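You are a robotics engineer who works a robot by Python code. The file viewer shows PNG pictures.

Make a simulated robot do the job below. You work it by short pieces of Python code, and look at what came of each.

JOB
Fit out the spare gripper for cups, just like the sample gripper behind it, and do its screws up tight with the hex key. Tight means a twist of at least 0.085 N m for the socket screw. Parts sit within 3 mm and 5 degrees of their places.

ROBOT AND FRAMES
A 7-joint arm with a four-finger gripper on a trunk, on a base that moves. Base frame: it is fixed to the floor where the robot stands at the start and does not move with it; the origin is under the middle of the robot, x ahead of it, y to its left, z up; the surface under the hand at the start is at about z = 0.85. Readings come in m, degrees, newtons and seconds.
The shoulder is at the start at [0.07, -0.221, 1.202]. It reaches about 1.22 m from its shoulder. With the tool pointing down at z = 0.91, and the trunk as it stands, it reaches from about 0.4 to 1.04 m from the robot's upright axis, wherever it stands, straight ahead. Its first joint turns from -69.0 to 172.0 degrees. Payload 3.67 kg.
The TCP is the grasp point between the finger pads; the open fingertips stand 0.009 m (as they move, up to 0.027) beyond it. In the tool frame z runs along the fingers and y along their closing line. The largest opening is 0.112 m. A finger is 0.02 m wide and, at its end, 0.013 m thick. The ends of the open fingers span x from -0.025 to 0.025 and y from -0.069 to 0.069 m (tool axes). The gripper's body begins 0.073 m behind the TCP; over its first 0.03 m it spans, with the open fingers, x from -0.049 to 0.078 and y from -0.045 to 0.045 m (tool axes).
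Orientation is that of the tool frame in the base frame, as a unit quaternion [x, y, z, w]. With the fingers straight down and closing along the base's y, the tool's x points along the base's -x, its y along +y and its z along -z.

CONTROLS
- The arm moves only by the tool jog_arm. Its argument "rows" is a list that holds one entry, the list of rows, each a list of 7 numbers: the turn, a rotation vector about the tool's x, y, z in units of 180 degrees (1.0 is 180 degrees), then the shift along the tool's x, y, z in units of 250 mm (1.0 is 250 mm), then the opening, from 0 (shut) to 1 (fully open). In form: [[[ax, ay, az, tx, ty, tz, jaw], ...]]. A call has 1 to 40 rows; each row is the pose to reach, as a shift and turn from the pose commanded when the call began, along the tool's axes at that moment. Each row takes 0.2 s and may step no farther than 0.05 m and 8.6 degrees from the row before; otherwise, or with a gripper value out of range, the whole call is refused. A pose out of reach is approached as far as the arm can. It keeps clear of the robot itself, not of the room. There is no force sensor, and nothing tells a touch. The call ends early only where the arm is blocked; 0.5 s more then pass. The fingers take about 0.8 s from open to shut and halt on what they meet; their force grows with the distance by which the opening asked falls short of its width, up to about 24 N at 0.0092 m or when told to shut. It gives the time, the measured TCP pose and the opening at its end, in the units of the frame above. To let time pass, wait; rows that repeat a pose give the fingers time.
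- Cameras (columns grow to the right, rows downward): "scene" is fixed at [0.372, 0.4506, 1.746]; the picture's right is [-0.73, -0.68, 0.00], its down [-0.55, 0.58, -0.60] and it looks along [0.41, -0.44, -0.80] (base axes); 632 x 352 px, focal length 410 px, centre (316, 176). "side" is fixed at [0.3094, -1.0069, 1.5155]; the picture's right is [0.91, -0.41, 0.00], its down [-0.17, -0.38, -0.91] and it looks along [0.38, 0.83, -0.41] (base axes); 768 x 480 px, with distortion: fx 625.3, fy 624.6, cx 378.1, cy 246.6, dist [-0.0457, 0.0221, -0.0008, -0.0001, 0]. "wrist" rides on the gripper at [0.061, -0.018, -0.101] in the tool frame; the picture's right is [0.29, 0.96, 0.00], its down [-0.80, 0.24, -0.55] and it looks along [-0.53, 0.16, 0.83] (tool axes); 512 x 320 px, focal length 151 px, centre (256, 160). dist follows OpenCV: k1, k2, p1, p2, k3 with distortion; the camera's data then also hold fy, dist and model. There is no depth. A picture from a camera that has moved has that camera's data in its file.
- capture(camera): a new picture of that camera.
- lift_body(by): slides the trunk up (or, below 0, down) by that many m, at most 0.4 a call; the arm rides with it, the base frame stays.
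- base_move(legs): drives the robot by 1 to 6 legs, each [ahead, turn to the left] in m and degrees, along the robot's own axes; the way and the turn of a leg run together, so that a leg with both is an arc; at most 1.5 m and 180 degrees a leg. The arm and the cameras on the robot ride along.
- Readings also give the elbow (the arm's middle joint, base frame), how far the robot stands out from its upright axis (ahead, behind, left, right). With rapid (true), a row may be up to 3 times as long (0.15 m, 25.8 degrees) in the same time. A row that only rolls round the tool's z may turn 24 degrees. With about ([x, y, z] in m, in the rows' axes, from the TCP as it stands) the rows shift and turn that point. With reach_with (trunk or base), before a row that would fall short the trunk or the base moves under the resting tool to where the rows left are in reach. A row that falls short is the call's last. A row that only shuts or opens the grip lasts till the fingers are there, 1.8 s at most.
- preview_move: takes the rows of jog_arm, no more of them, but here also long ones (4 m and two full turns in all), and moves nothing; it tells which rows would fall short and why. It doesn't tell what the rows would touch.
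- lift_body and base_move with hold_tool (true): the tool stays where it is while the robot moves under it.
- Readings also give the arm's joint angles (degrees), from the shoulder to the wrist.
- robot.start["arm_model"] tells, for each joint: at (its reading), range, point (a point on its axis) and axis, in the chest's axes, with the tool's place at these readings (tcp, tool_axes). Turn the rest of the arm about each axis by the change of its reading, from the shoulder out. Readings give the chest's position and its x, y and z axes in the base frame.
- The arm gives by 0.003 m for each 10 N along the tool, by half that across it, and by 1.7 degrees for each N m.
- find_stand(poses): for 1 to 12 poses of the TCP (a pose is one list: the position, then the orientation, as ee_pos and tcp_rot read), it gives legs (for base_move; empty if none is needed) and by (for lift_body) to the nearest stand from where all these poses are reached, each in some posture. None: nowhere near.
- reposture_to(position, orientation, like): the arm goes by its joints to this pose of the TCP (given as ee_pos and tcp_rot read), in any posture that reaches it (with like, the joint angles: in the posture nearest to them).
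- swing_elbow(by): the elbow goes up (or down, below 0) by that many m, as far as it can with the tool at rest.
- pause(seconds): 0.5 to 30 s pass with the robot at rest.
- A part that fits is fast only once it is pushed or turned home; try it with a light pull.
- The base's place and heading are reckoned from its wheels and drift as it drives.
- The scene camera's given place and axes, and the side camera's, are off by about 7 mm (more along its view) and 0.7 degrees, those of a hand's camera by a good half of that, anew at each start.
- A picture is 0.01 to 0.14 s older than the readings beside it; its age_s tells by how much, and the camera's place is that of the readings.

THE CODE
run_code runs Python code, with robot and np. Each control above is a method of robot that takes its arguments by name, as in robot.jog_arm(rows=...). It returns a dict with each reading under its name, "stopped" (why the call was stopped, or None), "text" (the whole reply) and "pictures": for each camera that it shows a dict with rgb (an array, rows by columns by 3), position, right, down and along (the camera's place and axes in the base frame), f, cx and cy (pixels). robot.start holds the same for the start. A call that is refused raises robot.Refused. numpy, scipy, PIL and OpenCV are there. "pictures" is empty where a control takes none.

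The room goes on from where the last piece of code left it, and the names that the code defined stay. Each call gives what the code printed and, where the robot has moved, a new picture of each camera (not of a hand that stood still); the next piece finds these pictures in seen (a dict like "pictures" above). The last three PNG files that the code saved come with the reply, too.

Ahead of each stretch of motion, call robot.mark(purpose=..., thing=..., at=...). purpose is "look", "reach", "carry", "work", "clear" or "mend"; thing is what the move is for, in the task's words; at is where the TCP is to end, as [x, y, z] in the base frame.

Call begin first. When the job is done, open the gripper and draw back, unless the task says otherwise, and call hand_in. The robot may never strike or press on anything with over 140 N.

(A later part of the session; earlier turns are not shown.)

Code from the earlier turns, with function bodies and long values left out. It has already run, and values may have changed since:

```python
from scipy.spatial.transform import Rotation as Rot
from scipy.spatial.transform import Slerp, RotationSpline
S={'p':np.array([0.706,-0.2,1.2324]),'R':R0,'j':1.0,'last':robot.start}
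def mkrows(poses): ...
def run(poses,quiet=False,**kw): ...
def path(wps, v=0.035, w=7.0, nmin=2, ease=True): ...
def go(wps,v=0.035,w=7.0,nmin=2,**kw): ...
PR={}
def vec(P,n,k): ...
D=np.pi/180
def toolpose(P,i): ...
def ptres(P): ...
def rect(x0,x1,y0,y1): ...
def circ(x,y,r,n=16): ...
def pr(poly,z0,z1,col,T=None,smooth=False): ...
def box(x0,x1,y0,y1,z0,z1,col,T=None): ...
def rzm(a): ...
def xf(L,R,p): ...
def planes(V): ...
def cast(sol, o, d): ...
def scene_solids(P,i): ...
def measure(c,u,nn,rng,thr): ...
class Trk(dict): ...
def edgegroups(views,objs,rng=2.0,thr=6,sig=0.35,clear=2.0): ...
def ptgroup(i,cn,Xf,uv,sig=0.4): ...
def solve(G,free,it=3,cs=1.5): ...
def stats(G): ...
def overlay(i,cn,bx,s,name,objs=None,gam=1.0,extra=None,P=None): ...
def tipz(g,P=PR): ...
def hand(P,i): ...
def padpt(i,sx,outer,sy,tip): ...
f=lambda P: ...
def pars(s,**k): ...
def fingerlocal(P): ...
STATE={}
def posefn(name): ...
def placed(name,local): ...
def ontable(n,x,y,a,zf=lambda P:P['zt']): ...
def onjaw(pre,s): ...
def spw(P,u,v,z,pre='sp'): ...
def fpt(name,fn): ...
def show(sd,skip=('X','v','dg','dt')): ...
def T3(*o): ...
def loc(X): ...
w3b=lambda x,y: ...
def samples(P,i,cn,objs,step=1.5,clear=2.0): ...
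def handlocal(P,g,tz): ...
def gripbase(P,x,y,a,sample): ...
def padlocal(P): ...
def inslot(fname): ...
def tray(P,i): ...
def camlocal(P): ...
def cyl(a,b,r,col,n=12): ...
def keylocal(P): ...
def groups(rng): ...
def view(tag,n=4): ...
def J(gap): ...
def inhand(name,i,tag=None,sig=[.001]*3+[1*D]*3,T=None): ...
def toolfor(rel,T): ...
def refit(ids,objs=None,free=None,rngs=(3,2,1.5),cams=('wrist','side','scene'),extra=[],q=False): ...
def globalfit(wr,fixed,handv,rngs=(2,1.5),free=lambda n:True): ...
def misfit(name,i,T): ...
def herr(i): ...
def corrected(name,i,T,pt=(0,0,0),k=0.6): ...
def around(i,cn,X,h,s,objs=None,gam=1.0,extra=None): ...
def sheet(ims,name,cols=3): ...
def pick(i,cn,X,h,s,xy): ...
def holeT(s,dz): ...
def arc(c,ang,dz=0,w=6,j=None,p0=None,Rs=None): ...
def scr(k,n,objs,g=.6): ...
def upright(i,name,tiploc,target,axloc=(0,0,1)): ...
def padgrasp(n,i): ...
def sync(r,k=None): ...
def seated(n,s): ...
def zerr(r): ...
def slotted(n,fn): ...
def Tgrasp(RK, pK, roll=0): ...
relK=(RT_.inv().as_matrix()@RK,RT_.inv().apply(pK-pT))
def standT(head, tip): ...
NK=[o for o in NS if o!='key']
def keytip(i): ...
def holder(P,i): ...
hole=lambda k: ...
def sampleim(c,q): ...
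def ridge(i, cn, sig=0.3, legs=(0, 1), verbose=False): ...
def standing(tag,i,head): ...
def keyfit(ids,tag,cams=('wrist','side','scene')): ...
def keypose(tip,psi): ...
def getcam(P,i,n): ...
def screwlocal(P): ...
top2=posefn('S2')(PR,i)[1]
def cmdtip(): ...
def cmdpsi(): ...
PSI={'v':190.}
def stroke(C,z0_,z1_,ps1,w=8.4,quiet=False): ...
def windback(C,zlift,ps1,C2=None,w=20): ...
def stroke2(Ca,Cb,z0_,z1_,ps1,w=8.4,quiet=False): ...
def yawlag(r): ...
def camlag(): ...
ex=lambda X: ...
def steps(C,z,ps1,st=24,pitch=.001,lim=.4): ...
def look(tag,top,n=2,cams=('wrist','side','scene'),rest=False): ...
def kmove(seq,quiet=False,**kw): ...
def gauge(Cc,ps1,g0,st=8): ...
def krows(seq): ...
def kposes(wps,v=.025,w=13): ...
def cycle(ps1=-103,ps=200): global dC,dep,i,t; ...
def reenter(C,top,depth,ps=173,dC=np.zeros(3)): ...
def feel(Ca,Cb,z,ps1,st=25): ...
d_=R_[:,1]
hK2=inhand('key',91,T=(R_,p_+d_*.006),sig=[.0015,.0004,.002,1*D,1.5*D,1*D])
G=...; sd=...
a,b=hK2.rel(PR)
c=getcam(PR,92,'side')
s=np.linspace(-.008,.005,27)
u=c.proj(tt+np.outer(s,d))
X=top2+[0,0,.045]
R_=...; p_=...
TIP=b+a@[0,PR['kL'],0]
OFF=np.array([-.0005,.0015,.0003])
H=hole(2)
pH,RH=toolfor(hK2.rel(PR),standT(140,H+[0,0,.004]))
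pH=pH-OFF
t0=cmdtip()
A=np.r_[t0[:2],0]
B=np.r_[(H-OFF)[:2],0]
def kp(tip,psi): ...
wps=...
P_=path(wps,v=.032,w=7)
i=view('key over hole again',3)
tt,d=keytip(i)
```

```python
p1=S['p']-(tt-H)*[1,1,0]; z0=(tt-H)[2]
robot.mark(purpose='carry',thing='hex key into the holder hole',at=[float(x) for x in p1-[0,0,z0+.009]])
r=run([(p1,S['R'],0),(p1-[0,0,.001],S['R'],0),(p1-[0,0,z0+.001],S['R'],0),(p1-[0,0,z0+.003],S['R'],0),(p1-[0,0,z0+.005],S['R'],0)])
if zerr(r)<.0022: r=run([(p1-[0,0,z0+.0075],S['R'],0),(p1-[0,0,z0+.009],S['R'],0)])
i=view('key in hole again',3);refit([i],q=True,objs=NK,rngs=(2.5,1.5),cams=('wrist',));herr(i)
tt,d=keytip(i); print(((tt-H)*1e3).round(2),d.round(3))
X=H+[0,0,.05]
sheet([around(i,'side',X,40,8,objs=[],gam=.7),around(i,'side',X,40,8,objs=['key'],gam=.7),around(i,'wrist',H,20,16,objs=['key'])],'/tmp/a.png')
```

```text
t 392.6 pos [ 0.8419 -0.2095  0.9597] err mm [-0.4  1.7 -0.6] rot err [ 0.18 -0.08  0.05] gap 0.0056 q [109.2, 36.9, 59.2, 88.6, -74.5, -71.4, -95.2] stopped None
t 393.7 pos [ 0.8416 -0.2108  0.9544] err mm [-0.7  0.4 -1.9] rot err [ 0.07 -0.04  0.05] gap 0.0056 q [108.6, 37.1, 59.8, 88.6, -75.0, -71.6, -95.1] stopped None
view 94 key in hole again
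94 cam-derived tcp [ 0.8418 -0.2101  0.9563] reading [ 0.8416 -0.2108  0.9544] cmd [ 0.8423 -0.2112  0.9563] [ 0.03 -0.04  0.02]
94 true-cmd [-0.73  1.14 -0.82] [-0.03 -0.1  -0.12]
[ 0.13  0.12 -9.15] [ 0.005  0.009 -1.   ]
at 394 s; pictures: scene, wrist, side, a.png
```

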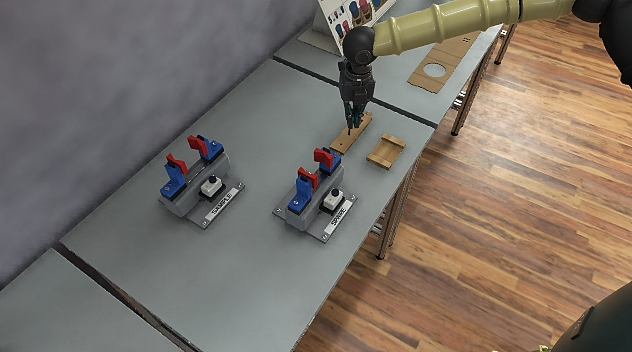

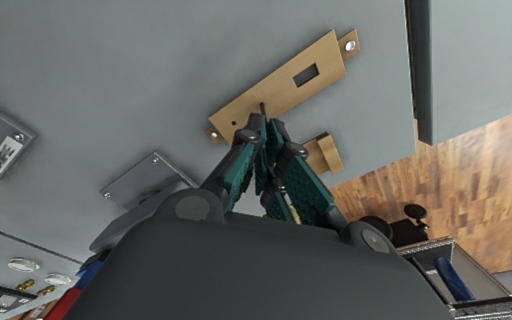

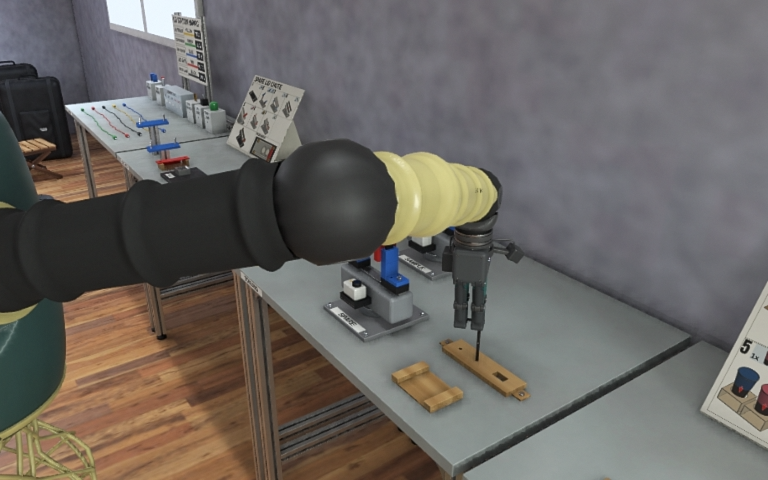

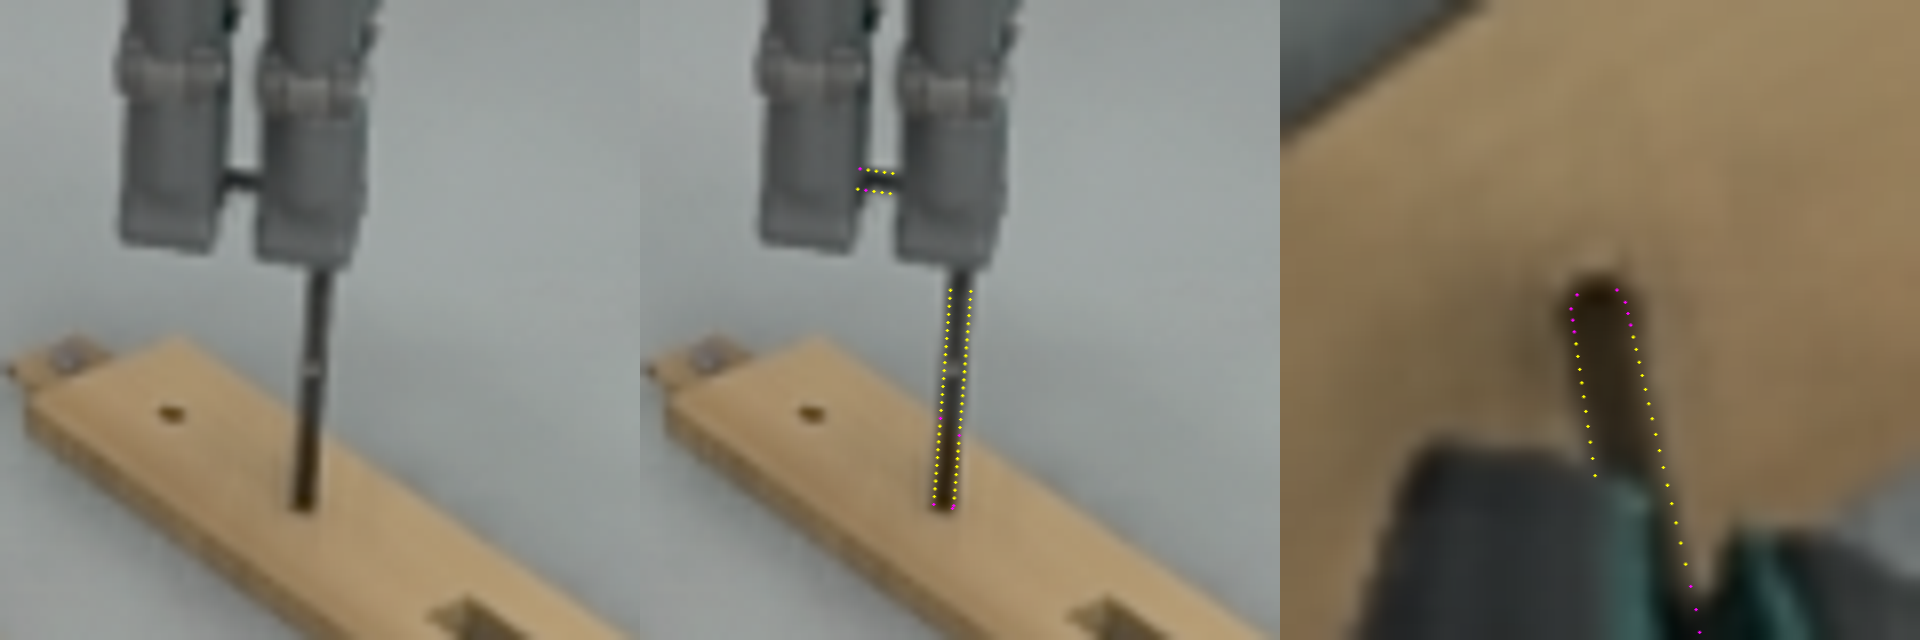

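```python
robot.mark(purpose='clear',thing='hex key standing in the holder',at=[float(x) for x in S['p']+[0,0,.035]])
p=S['p'].copy();R=S['R']
r=run([(p,R,j/.112) for j in(.006,.011,.018,.026,.03)])
i=view('key standing again',3);refit([i],q=True,objs=NK,rngs=(2.5,1.5),cams=('wrist',));herr(i)
print(vec(PR,'stkey47_',6) if 'stkey47_0' in PR else [k for k in PR if '47' in k])
X=H+[0,0,.05]
sheet([around(i,'side',X,40,8,objs=[],gam=.7),around(i,'scene',X,32,10,objs=[],gam=.7),around(i,'wrist',X+[0,0,.03],64,5,objs=[],gam=.7)],'/tmp/a.png')
```

```text
t 395.6 pos [ 0.8416 -0.2104  0.9546] err mm [-0.7  0.8 -1.7] rot err [0.25 0.14 0.05] gap 0.0298 q [108.6, 37.1, 59.8, 88.5, -74.8, -71.5, -95.3] stopped None
view 95 key standing again
95 cam-derived tcp [ 0.8425 -0.2115  0.9547] reading [ 0.8416 -0.2104  0.9546] cmd [ 0.8423 -0.2112  0.9563] [ 0.01 -0.2  -0.01]
95 true-cmd [-0.98  1.27 -0.94] [ 0.26  0.08 -0.13]
['v47_0', 'v47_1', 'v47_2', 'v47_3', 'v47_4', 'v47_5', 'dg47', 'dt47']
at 396 s; pictures: scene, wrist, side, a.png
```

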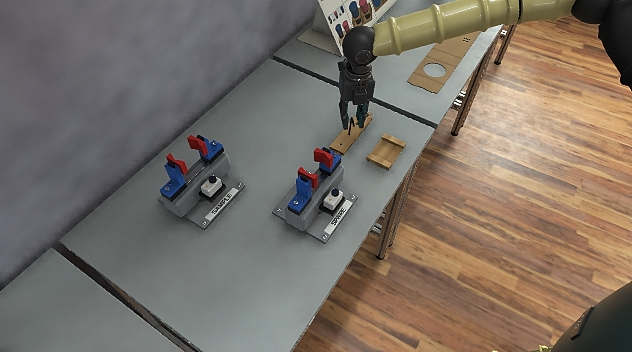

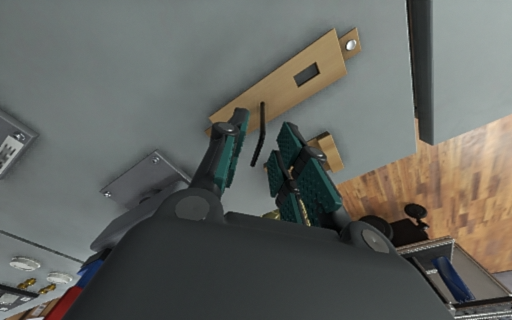

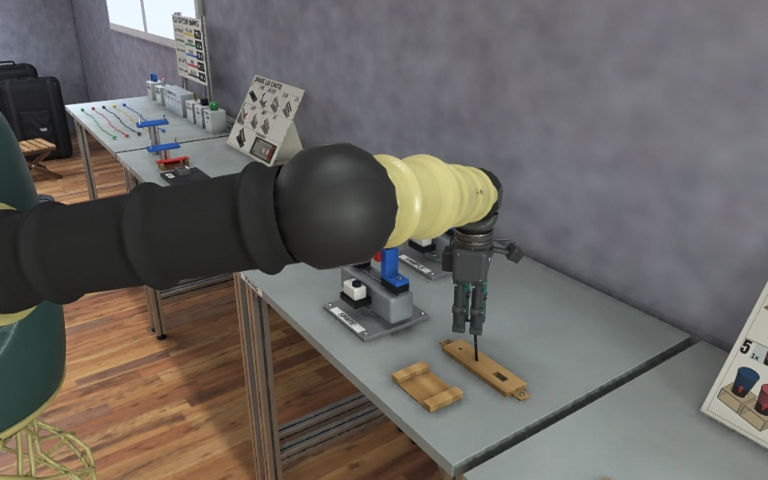

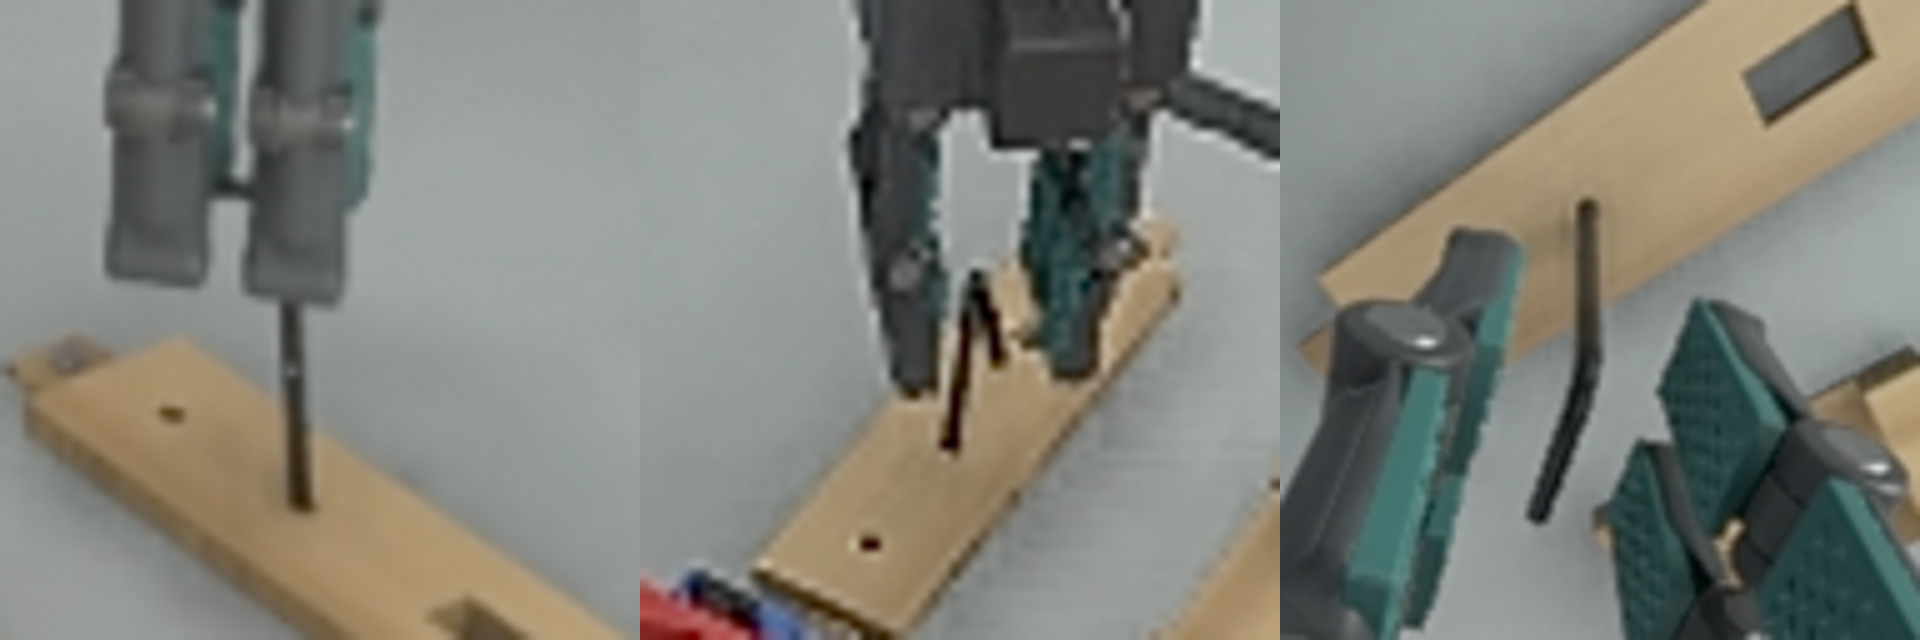

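```python
standing('sk95_',95,140)
R47=posefn('key')(PR,47)[0]; R0s=standT(140,H)[0]
# start from the earlier lean, and search the heading by darkness along the legs
def dark(R,i=95):
    tip=H-[0,0,.0093]; p=tip-R@[0,PR['kL'],0]
    L=np.array([[0,y,0] for y in np.arange(.004,.075,.003)]+[[x,0,0] for x in np.arange(.004,.03,.0015)]); X=L@R.T+p
    return sum(sampleim(getcam(PR,i,c),getcam(PR,i,c).proj(X)).mean() for c in('wrist','scene'))
best=min(((dark(rzm((h1)*D)@R47@Rot.from_euler('y',h2,degrees=True).as_matrix()),h1,h2) for h1 in range(-40,41,3) for h2 in range(-40,41,2)))
print(best); Rb=rzm(best[1]*D)@R47@Rot.from_euler('y',best[2],degrees=True).as_matrix()
for k,x in zip((3,4,5),Rot.from_matrix(Rb@R0s.T).as_rotvec()): PR[f'sk95_{k}']=x
PR['sk95_2']=.0004
keyfit([95],'sk95_')
tt,d=keytip(95);RK,pK=posefn('key')(PR,95); print(((tt-H)*1e3).round(2),d.round(3),RK[:,0].round(3),np.degrees(np.arctan2(RK[1,0],RK[0,0])))
X=H+[0,0,.05]
sheet([around(95,'side',X,40,8,objs=['key'],gam=.7),around(95,'scene',X,32,10,objs=['key'],gam=.7),around(95,'wrist',X+[0,0,.03],64,5,objs=['key'],gam=.7)],'/tmp/a.png')
# earlier in-hand pose of the slanted grip
for k in(42,43,46):
    R_,p_=posefn('key')(PR,k);pt,Rt=toolpose(PR,k);print(k,(Rt.T@R_).round(3).tolist(),(Rt.T@(p_-pt)).round(4))
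print(STATE['key'][0][1](PR,0))
```

```text
(np.float64(24.549470088561954), 8, 8)
sk95_0 0.25±0.22 | sk95_1 -0.54±0.14 | sk95_2 0.39±0.36 | sk95_3 -66.17±3.14 | sk95_4 -89.74±5.77 | sk95_5 9.61±6.16
95wr:key n69 0.20; 95wr:ridge n48 0.05; 95si:ridge n25 0.04; 95sc:ridge n16 0.09
[ 0.25 -0.54 -9.31] [ 0.09  -0.066 -0.994] [-0.767  0.632 -0.111] 140.53069919080286
42 [[0.002, 0.709, 0.705], [1.0, -0.001, -0.001], [0.0, 0.705, -0.709]] [-0.0338 -0.      0.0059]
43 [[0.002, 0.709, 0.705], [1.0, -0.001, -0.001], [0.0, 0.705, -0.709]] [-0.0338 -0.      0.0059]
46 [[0.002, 0.709, 0.705], [1.0, -0.001, -0.001], [0.0, 0.705, -0.709]] [-0.0338 -0.      0.0059]
(array([[ 0.984, -0.178,  0.   ],
       [ 0.178,  0.984,  0.   ],
       [ 0.   ,  0.   ,  1.   ]]), array([ 0.7331, -0.2935,  0.865 ]))
at 396 s; pictures: a.png
```

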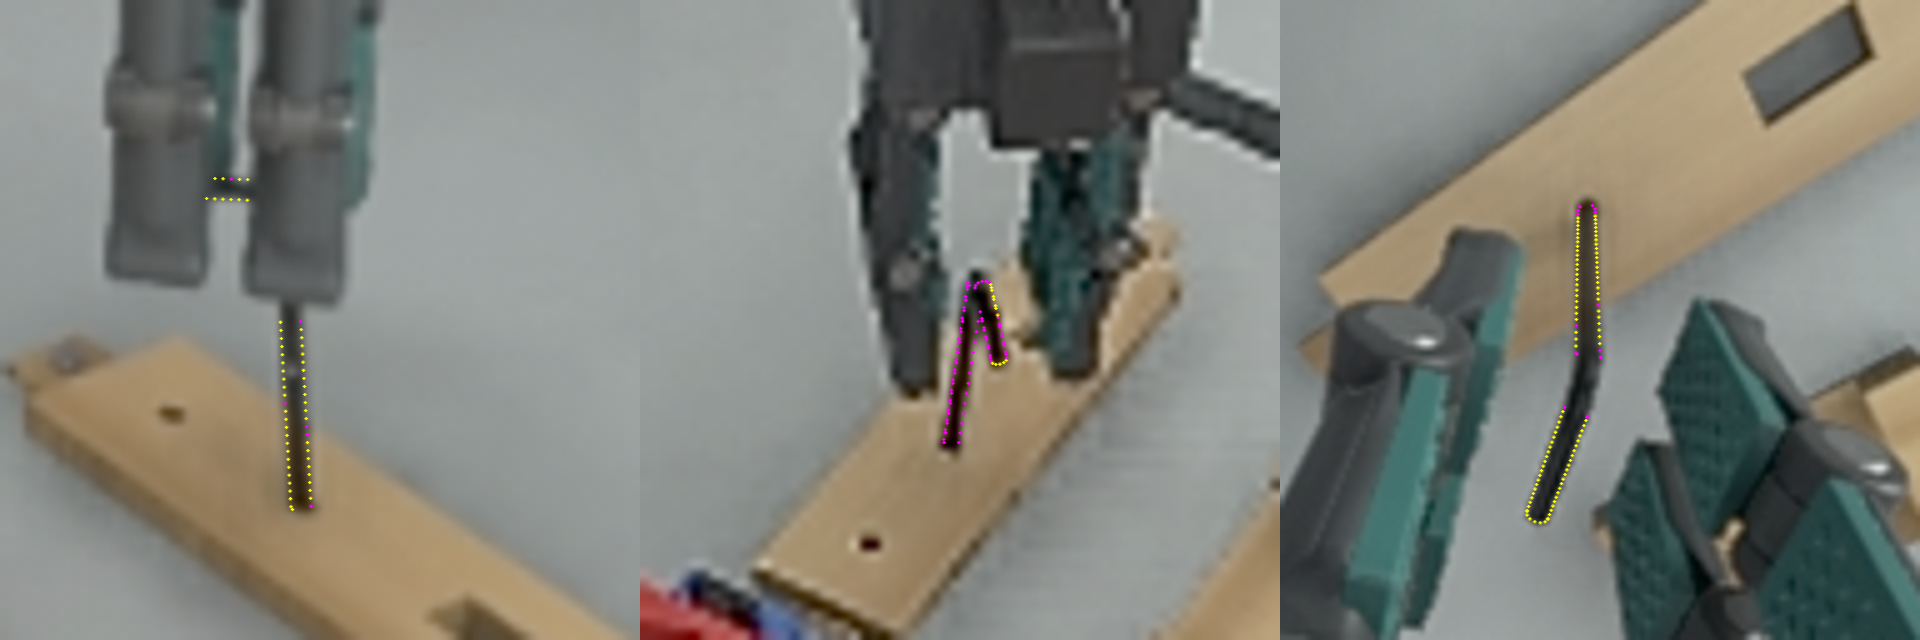

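```python
R_,p_=posefn('key')(PR,42);pt,Rt=toolpose(PR,42); relT=(relK[0],Rt.T@(p_-pt))
pG,RG=toolfor(relT,(RK,pK)); OFF=np.array([-.0008,.0013,0]); pG=pG-OFF
print(pG,RG.as_matrix().round(3))
KP=np.array([[0,y,0] for y in np.arange(0,.092,.002)]+[[x,0,0] for x in np.arange(0,.033,.002)])@RK.T+pK
def boxd(Q,lo,hi): return np.linalg.norm(np.maximum(0,np.maximum(np.array(lo)-Q,Q-np.array(hi))),axis=1).min()
def clear(p,R,j,X=None):
    Q=R.inv().apply((KP if X is None else X)-(p+OFF)); g=j*.112/2
    return min(boxd(Q,[-.025,g,-.073],[.025,g+.025,.0275]),boxd(Q,[-.025,-g-.025,-.073],[.025,-g,.0275]),boxd(Q,[-.049,-.045,-.2],[.078,.045,-.073]))-.0023
zt=RG.apply([0,0,1]); J=.03/.112
mid=Slerp([0,1],Rot.concatenate([S['R'],RG]))
pPre=pG-zt*.028
wps=[(S['p']+[0,0,.028],S['R'],J),(np.array([.833,-.228,.990]),mid([.45])[0],J),(pPre+[-.003,-.004,.014],mid([.93])[0],J),(pPre,RG,J)]
P_=path(wps,v=.02,w=7.5)
for p,R,j in P_: print(p.round(3),round(clear(p,R,j)*1e3,1))
print([round(clear(pPre+zt*s,RG,J)*1e3,1) for s in(0,.01,.02,.028)])
print(robot.preview_move(rows=[mkrows(P_+[(pG,RG,J),(pG-RK[:,1]*.03,RG,J)])])['text'][:300])
```

```text
[ 0.8335 -0.2403  0.9217] [[-0.386 -0.767  0.513]
 [-0.593  0.632  0.5  ]
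 [-0.707 -0.111 -0.698]]
[ 0.842 -0.211  0.965] 12.3
[ 0.842 -0.211  0.981] 16.4
[ 0.842 -0.211  0.986] 19.3
[ 0.841 -0.213  0.987] 20.6
[ 0.84  -0.215  0.988] 21.2
[ 0.838 -0.219  0.989] 21.1
[ 0.836 -0.222  0.99 ] 21.2
[ 0.834 -0.226  0.99 ] 21.9
[ 0.832 -0.23   0.99 ] 22.8
[ 0.829 -0.235  0.988] 23.3
[ 0.826 -0.241  0.984] 23.5
[ 0.823 -0.247  0.979] 23.5
[ 0.819 -0.252  0.972] 23.0
[ 0.817 -0.256  0.965] 21.8
[ 0.816 -0.258  0.956] 18.7
[ 0.818 -0.256  0.947] 11.8
[ 0.819 -0.254  0.941] 8.6
[np.float64(8.6), np.float64(6.5), np.float64(6.5), np.float64(6.5)]
every row is in reach
at 396 s; pictures: scene, wrist, side
```

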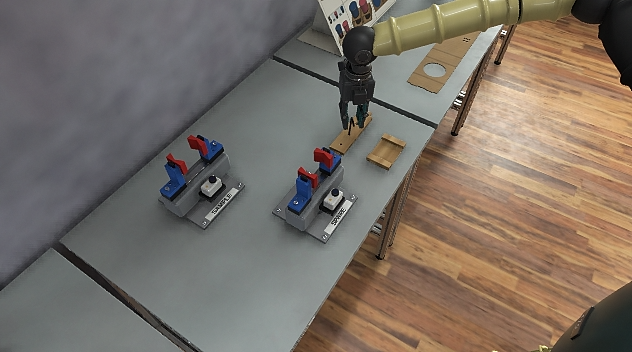

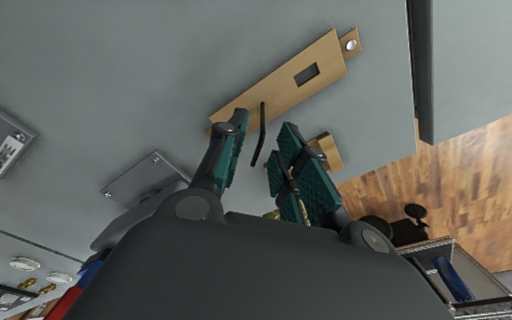

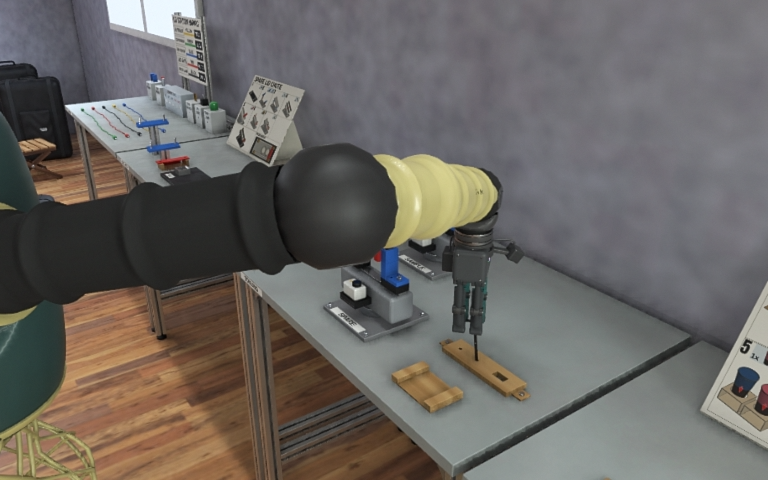

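```python
P_=path(wps+[(pPre+zt*.014,RG,.025/.112),(pG,RG,.02/.112)],v=.018,w=7.5)
print(min(clear(*x) for x in P_))
robot.mark(purpose='reach',thing='hex key, slanted grip',at=[float(x) for x in pG])
r=run(P_)
i=view('at slanted grip',3);refit([i],q=True,objs=NK,rngs=(2.5,1.5),cams=('wrist',));herr(i)
keyfit([95,i],'sk95_')
RK,pK=posefn('key')(PR,i);pt,Rt=toolpose(PR,i);print((Rt.T@RK).round(3).tolist(),(Rt.T@(pK-pt)).round(4),relT[1].round(4))
X=H+[0,0,.05]
sheet([around(i,'side',X,40,8,objs=['key'],gam=.7),around(i,'scene',X,32,10,objs=['key'],gam=.7),around(i,'wrist',X+[0,0,.01],80,4,objs=['key'],gam=.7)],'/tmp/a.png')
```

```text
0.006534148814458466
t 399.9 pos [ 0.832  -0.2391  0.9209] err mm [-1.5  1.2 -0.8] rot err [0.07 0.06 0.08] gap 0.0201 q [107.1, 55.5, 53.7, 104.3, -86.5, -20.8, -7.7] stopped None
view 96 at slanted grip
96 cam-derived tcp [ 0.8341 -0.2392  0.9208] reading [ 0.832  -0.2391  0.9209] cmd [ 0.8335 -0.2403  0.9217] [ 0.    0.05 -0.14]
96 true-cmd [-1.45  1.38 -2.  ] [ 0.1   0.06 -0.12]
sk95_0 0.28±0.10 | sk95_1 -0.54±0.10 | sk95_2 0.27±0.16 | sk95_3 -66.39±2.10 | sk95_4 -90.90±2.46 | sk95_5 9.48±5.56
95wr:key n70 0.20; 96wr:key n62 0.20; 95wr:ridge n48 0.05; 95si:ridge n25 0.03; 95sc:ridge n17 0.08; 96wr:ridge n16 0.12; 96sc:ridge n12 0.10
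[[0.004, 0.707, 0.707], [1.0, -0.003, -0.002], [0.001, 0.707, -0.707]] [-0.0353 -0.0006  0.0048] [-0.0338 -0.      0.0059]
at 400 s; pictures: scene, wrist, side, a.png
```

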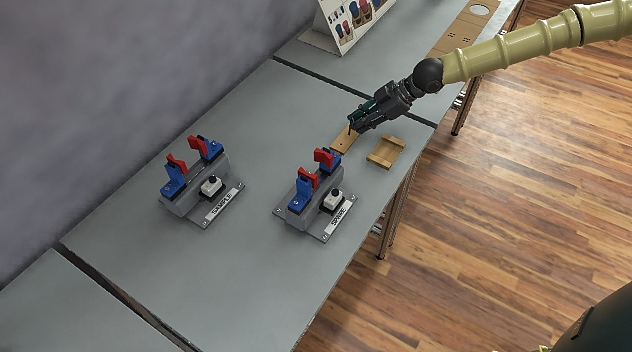

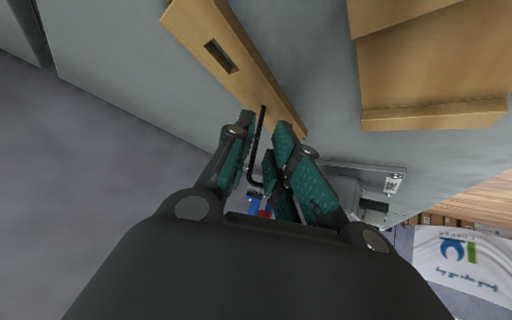

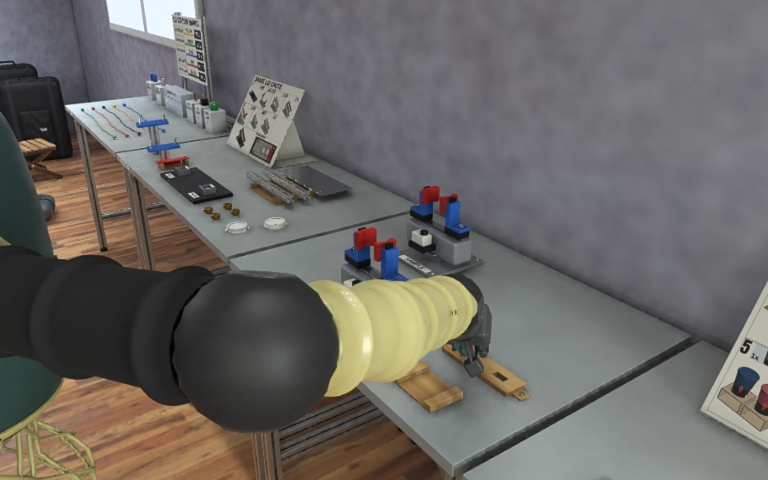

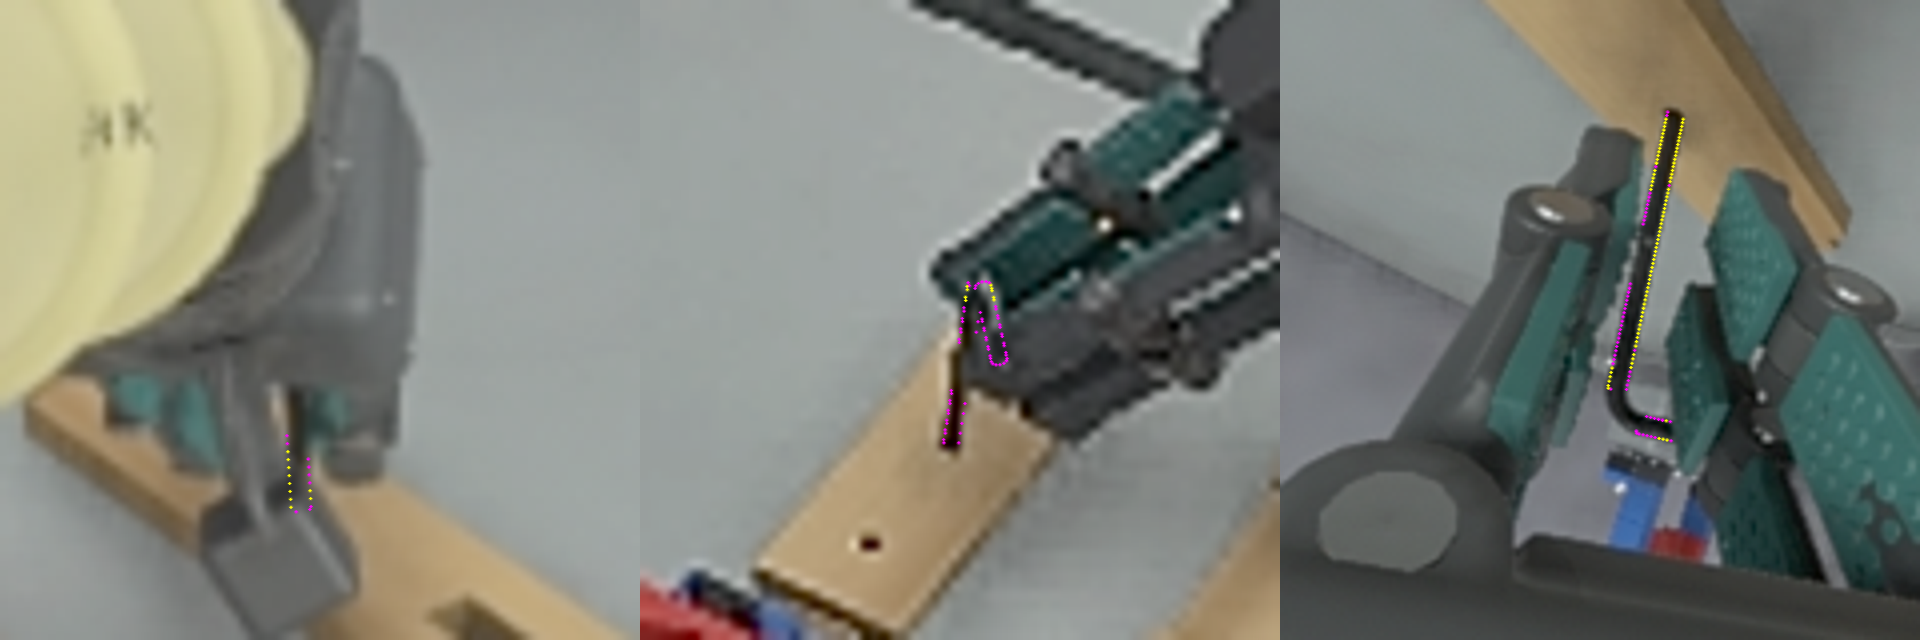

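```python
p=S['p']+S['R'].apply([-.0004,-.0005,-.0003]);R=S['R']
r=run([(p,R,.014/.112),(p,R,.009/.112),(p,R,0),(p,R,0)])
i=view('slanted grip shut',2);refit([i],q=True,objs=NK,rngs=(2.5,1.5),cams=('wrist',));herr(i)
hK3=inhand('key',i,sig=[.001,.0005,.001,1.5*D,1.5*D,1.5*D])
keyfit([i],f'ihkey{i}_'); iG=i; a,b=hK3.rel(PR); print(a.round(3).tolist(),b.round(4))
if .004<r['finger_gap']<.0075:
    ax=-RK[:,1]
    robot.mark(purpose='carry',thing='hex key back to its tray',at=[float(x) for x in toolfor(hK3.rel(PR),STATE['key'][0][1](PR,0))[0]])
    r=go([(p+ax*.018,R,0)],v=.008)
    i=view('key drawn again',3);refit([i],q=True,objs=NK,rngs=(2.5,1.5),cams=('wrist',));herr(i)
    keyfit([i],f'ihkey{iG}_'); a,b=hK3.rel(PR); print(a.round(3).tolist(),b.round(4))
X=H+[0,0,.06]
sheet([around(i,'side',X,40,8,objs=['key'],gam=.7),around(i,'scene',X,32,10,objs=['key'],gam=.7),around(i,'wrist',X+[0,0,.01],80,4,objs=['key'],gam=.7)],'/tmp/a.png')
```

```text
t 401.5 pos [ 0.8326 -0.2386  0.9216] err mm [-1.3  2.  -0.6] rot err [0.16 0.22 0.04] gap 0.0065 q [107.1, 55.6, 53.8, 104.2, -86.0, -20.8, -8.1] stopped None
view 97 slanted grip shut
97 cam-derived tcp [ 0.8337 -0.2392  0.9205] reading [ 0.8326 -0.2386  0.9216] cmd [ 0.8339 -0.2406  0.9222] [-0.02  0.01 -0.04]
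97 true-cmd [-1.    1.37 -1.59] [ 0.29  0.12 -0.09]
ihkey97_0 -0.01±0.90 | ihkey97_1 0.10±0.48 | ihkey97_2 0.01±0.90 | ihkey97_3 0.61±19.05 | ihkey97_4 -1.88±11.50 | ihkey97_5 -0.66±19.03
97wr:key n12 0.19; 97wr:ridge n7 0.09; 97sc:ridge n16 0.06
[[0.006, 0.707, 0.707], [1.0, -0.007, -0.002], [0.004, 0.707, -0.707]] [-0.0345  0.0004  0.0053]
t 403.0 pos [ 0.8328 -0.2382  0.939 ] err mm [ 0.6  1.2 -1.1] rot err [0.31 0.17 0.07] gap 0.0065 q [108.7, 55.9, 53.9, 104.9, -85.0, -22.0, -8.2] stopped None
view 98 key drawn again
98 cam-derived tcp [ 0.8323 -0.239   0.9377] reading [ 0.8328 -0.2382  0.939 ] cmd [ 0.8322 -0.2394  0.9401] [-0.14  0.11 -0.15]
98 true-cmd [-1.07  0.29 -1.92] [ 0.22  0.19 -0.07]
ihkey97_0 -0.11±0.67 | ihkey97_1 -0.08±0.46 | ihkey97_2 0.02±0.54 | ihkey97_3 -1.61±18.95 | ihkey97_4 -2.19±10.70 | ihkey97_5 1.60±18.93
98wr:key n28 0.19; 98wr:ridge n8 0.06; 98sc:ridge n18 0.07
[[0.004, 0.707, 0.707], [1.0, -0.004, -0.002], [0.001, 0.707, -0.707]] [-0.0346  0.0002  0.0053]
at 403 s; pictures: scene, wrist, side, a.png
```

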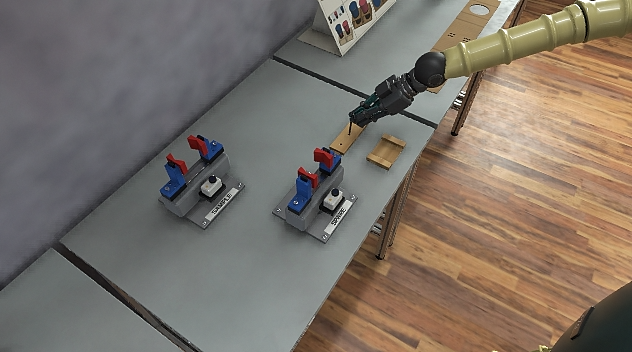

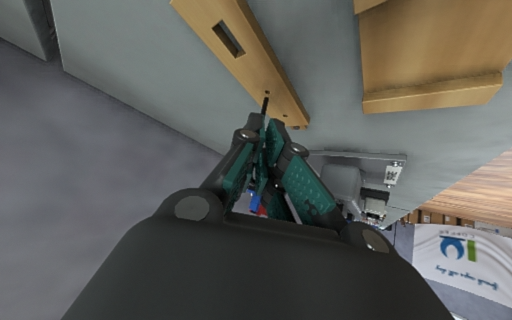

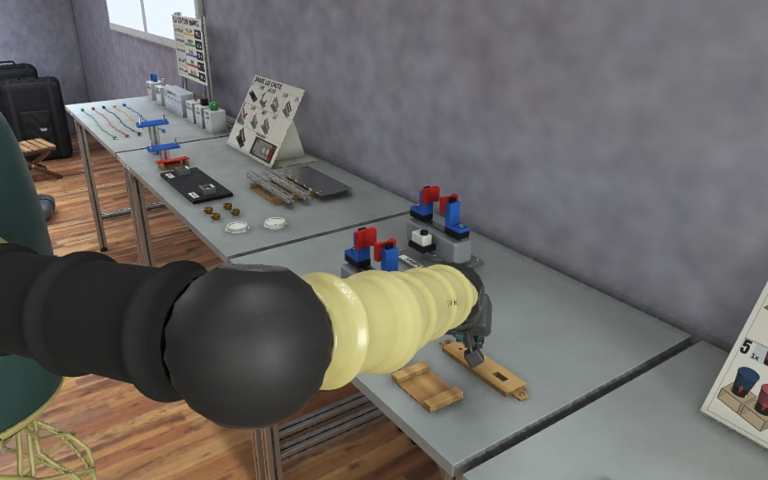

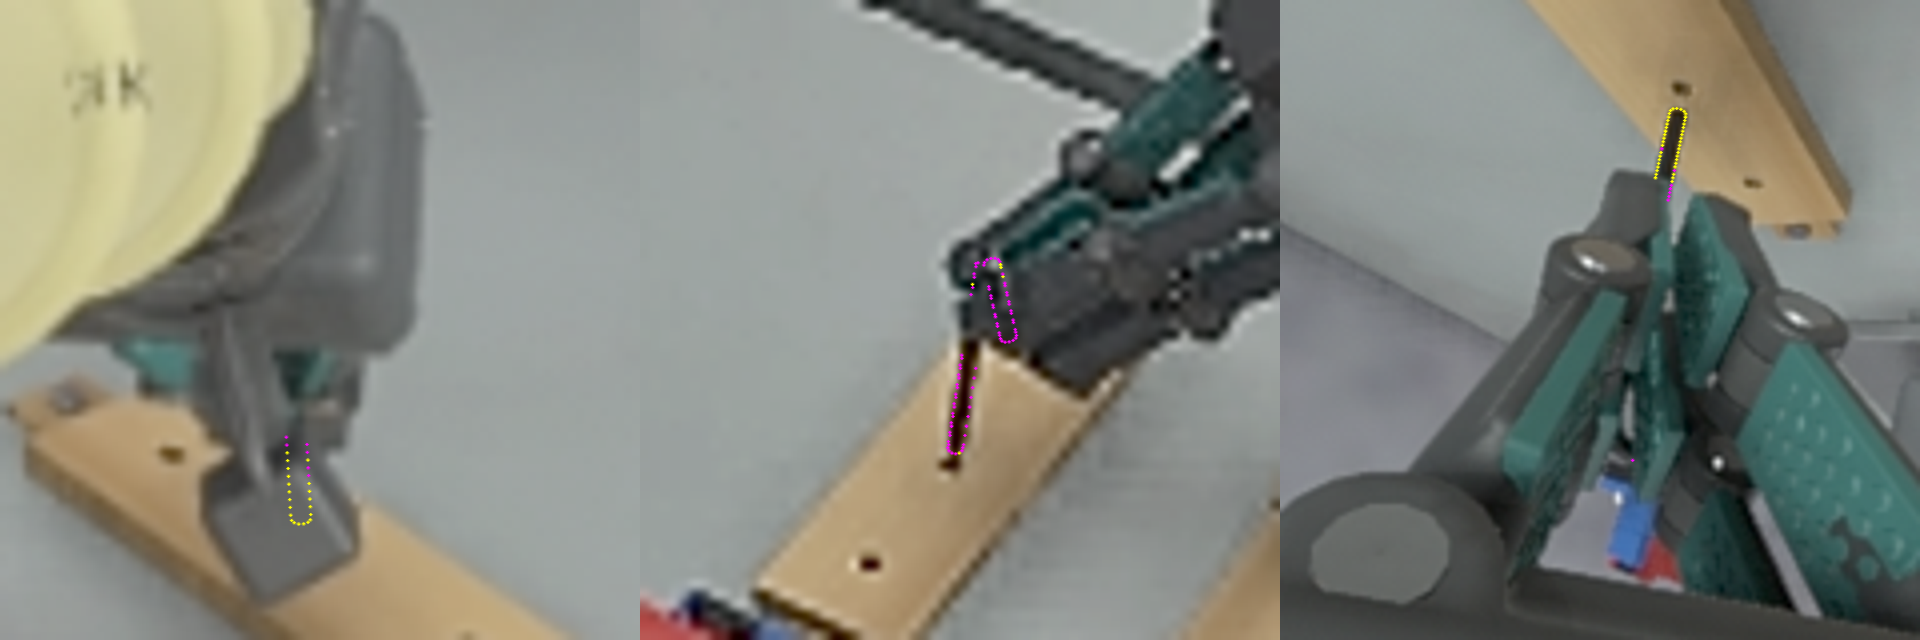

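```python
K0=STATE['key'][0][1](PR,0); pF,RF=toolfor(hK3.rel(PR),K0); herr(42); herr(43); OFFT=np.array([-.0008,.0014,-.0003])
pF=pF-OFFT; print(pF,RF.as_matrix().round(3),np.degrees((S['R'].inv()*RF).as_rotvec()))
mid=Slerp([0,1],Rot.concatenate([S['R'],RF]))
wps=[(S['p']+[-.005,-.002,.022],mid([.06])[0],0),(S['p']*.5+pF*.5+[0,0,.045],mid([.5])[0],0),(pF+[.004,0,.04],mid([.93])[0],0),(pF+[0,0,.006],RF,0)]
P_=path(wps,v=.02,w=7.5); a,b=hK3.rel(PR)
KL=np.array([[0,0,0],[0,.092,0],[.032,0,0]])@a.T+b
for p,R,j in P_: print(p.round(3),'key minz',(p+R.apply(KL))[:,2].min().round(3),'tip',loc(p+R.apply(KL[1])).round(3),'cam z',(p+R.apply([.061,-.018,-.101]))[2].round(3),'zt',R.apply([0,0,1]).round(2))
print(robot.preview_move(rows=[mkrows(P_+[(pF,RF,0)])])['text'][:300])
sheet([around(41,'wrist',K0[1]+K0[0]@[0,.035,0],80,4,objs=[],gam=.8),around(40,'side',K0[1]+K0[0]@[0,.035,0],40,8,objs=[]),around(40,'scene',K0[1]+K0[0]@[0,.035,0],25,12.8,objs=[])],'/tmp/a.png')
```

```text
42 true-cmd [-0.78  0.87  0.19] [ 0.32  0.1  -0.  ]
43 true-cmd [-0.11  1.51 -0.62] [ 0.24  0.1  -0.08]
[ 0.7301 -0.2746  0.8935] [[-0.122  0.985 -0.125]
 [ 0.696  0.175  0.696]
 [ 0.707 -0.002 -0.707]] [ -3.1313  51.7084 140.8402]
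[ 0.831 -0.24   0.948] key minz 0.877 tip [ 0.047 -0.256  0.027] cam z 0.978 zt [ 0.51  0.49 -0.71]
[ 0.828 -0.241  0.962] key minz 0.889 tip [ 0.04  -0.256  0.04 ] cam z 0.994 zt [ 0.49  0.47 -0.73]
[ 0.823 -0.243  0.962] key minz 0.889 tip [ 0.031 -0.255  0.039] cam z 0.998 zt [ 0.46  0.46 -0.76]
[ 0.819 -0.244  0.962] key minz 0.888 tip [ 0.021 -0.254  0.039] cam z 1.002 zt [ 0.43  0.44 -0.79]
[ 0.814 -0.246  0.962] key minz 0.888 tip [ 0.012 -0.252  0.039] cam z 1.007 zt [ 0.4   0.43 -0.81]
[ 0.809 -0.248  0.962] key minz 0.889 tip [ 0.002 -0.25   0.039] cam z 1.012 zt [ 0.36  0.42 -0.83]
[ 0.804 -0.249  0.962] key minz 0.89 tip [-0.007 -0.248  0.04 ] cam z 1.017 zt [ 0.33  0.41 -0.85]
[ 0.799 -0.251  0.962] key minz 0.891 tip [-0.016 -0.246  0.041] cam z 1.023 zt [ 0.28  0.41 -0.87]
[ 0.793 -0.253  0.962] key minz 0.892 tip [-0.025 -0.243  0.043] cam z 1.028 zt [ 0.24  0.41 -0.88]
[ 0.788 -0.255  0.962] key minz 0.895 tip [-0.033 -0.24   0.045] cam z 1.034 zt [ 0.2   0.42 -0.89]
[ 0.783 -0.256  0.962] key minz 0.897 tip [-0.04  -0.237  0.047] cam z 1.039 zt [ 0.16  0.43 -0.89]
[ 0.778 -0.258  0.962] key minz 0.9 tip [-0.048 -0.235  0.05 ] cam z 1.045 zt [ 0.12  0.44 -0.89]
[ 0.772 -0.261  0.961] key minz 0.902 tip [-0.055 -0.232  0.052] cam z 1.049 zt [ 0.08  0.46 -0.89]
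[ 0.766 -0.263  0.959] key minz 0.904 tip [-0.062 -0.23   0.054] cam z 1.053 zt [ 0.04  0.48 -0.88]
[ 0.76  -0.266  0.957] key minz 0.905 tip [-0.068 -0.228  0.055] cam z 1.055 zt [ 0.01  0.5  -0.87]
[ 0.754 -0.268  0.954] key minz 0.906 tip [-0.073 -0.226  0.056] cam z 1.056 zt [-0.03  0.52 -0.85]
[ 0.748 -0.271  0.951] key minz 0.906 tip [-0.078 -0.224  0.056] cam z 1.056 zt [-0.05  0.55 -0.83]
[ 0.743 -0.272  0.946] key minz 0.905 tip [-0.082 -0.222  0.055] cam z 1.055 zt [-0.08  0.58 -0.81]
[ 0.739 -0.274  0.941] key minz 0.904 tip [-0.084 -0.22   0.054] cam z 1.053 zt [-0.1   0.61 -0.79]
[ 0.735 -0.275  0.935] key minz 0.901 tip [-0.085 -0.218  0.052] cam z 1.049 zt [-0.11  0.64 -0.76]
[ 0.732 -0.275  0.924] key minz 0.893 tip [-0.085 -0.216  0.043] cam z 1.038 zt [-0.12  0.67 -0.73]
[ 0.731 -0.275  0.907] key minz 0.878 tip [-0.084 -0.214  0.029] cam z 1.022 zt [-0.12  0.69 -0.72]
[ 0.73  -0.275  0.899] key minz 0.871 tip [-0.084 -0.214  0.022] cam z 1.014 zt [-0.12  0.7  -0.71]
every row is in reach
at 403 s; pictures: scene, wrist, side, a.png
```

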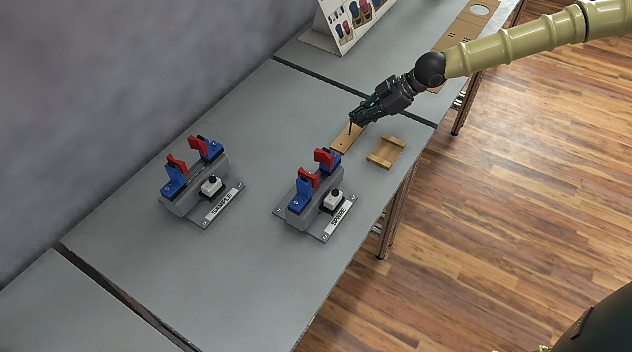

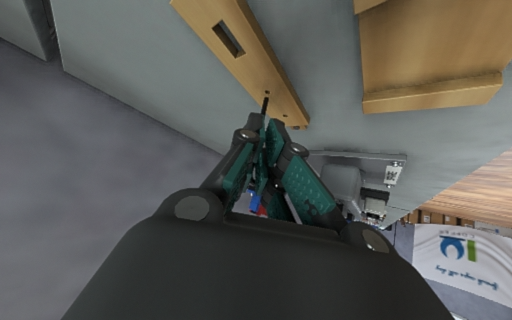

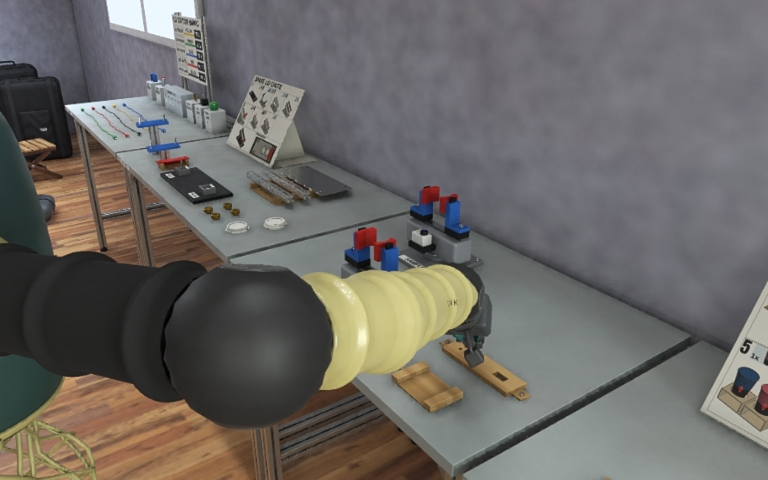

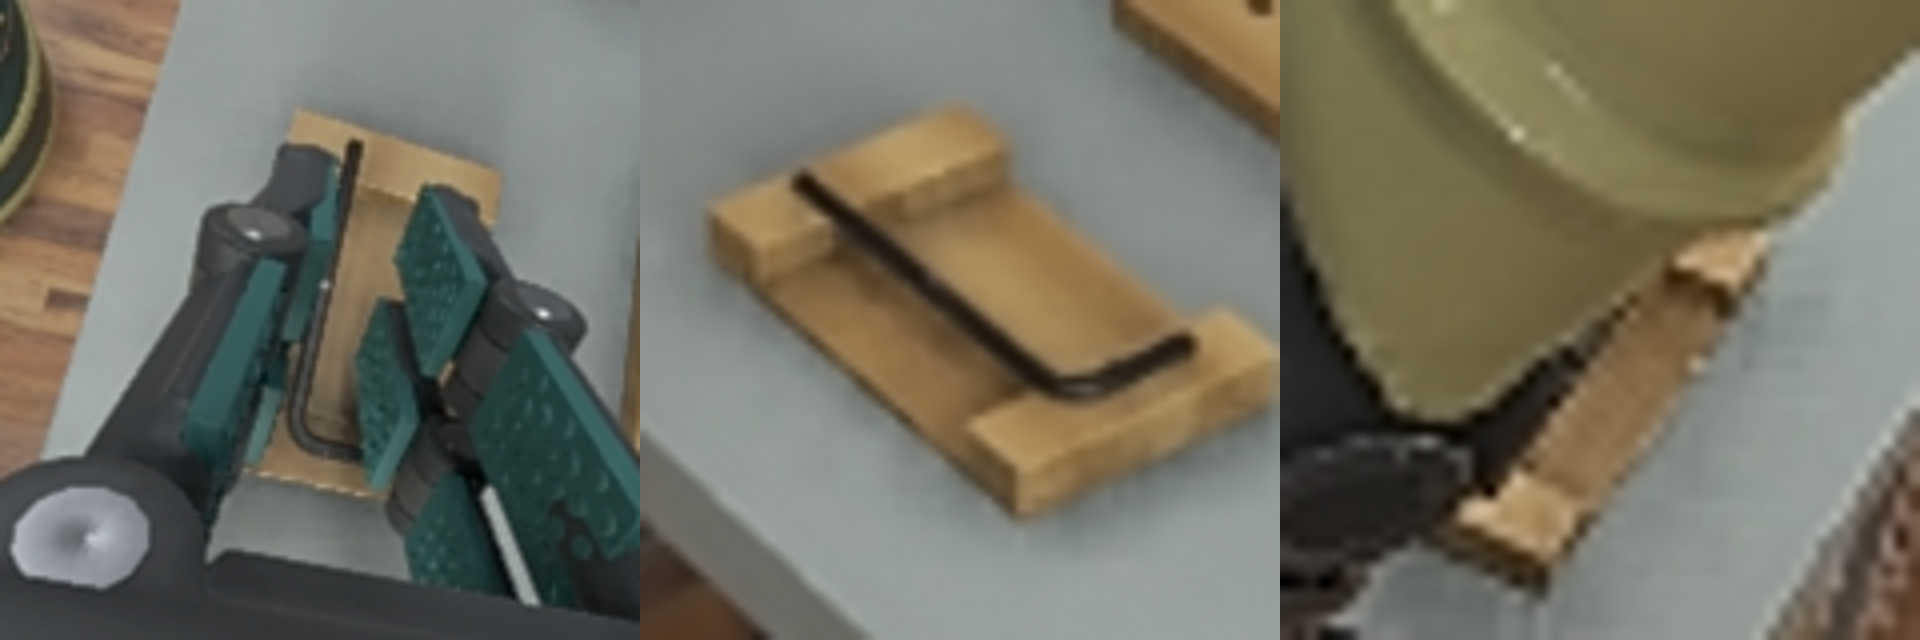

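```python
robot.mark(purpose='carry',thing='hex key back to its tray',at=[float(x) for x in pF])
r=run(P_)
i=view('key over tray',3);refit([i],q=True,objs=NK,rngs=(2.5,1.5),cams=('wrist',));herr(i)
keyfit([98,i],f'ihkey{iG}_')
R_,p_=posefn('key')(PR,i); K3=np.array([[0,0,0],[0,.092,0],[.032,0,0]])
E=(K3@R_.T+p_)-(K3@K0[0].T+K0[1]); print((E*1e3).round(2))
X=K0[1]+K0[0]@[0,.035,0]
sheet([around(i,'wrist',X,80,4,objs=['key'],gam=.8),around(i,'side',X,40,8,objs=['key']),around(i,'scene',X,25,12.8,objs=['key'])],'/tmp/a.png')
```

```text
t 408.0 pos [ 0.73   -0.2729  0.8998] err mm [-0.1  1.7  0.3] rot err [-0.02 -0.19  0.1 ] gap 0.0065 q [109.1, 55.1, 47.0, 95.1, -27.9, -54.8, 84.5] stopped None
view 99 key over tray
99 cam-derived tcp [ 0.7292 -0.2742  0.8986] reading [ 0.73   -0.2729  0.8998] cmd [ 0.7301 -0.2746  0.8995] [-0.03  0.07 -0.12]
99 true-cmd [-0.32  1.15 -0.85] [ 0.14 -0.12 -0.  ]
ihkey97_0 -0.09±0.66 | ihkey97_1 -0.03±0.39 | ihkey97_2 0.00±0.53 | ihkey97_3 -1.25±18.83 | ihkey97_4 -2.37±10.56 | ihkey97_5 1.21±18.82
98wr:key n28 0.19; 99wr:key n26 0.26; 98wr:ridge n9 0.06; 98sc:ridge n18 0.07; 99wr:ridge n8 0.09; 99sc:ridge n22 0.07
[[ 0.59 -0.17  5.44]
 [ 0.54 -0.18  5.61]
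 [ 0.58 -0.16  5.52]]
at 408 s; pictures: scene, wrist, side, a.png
```

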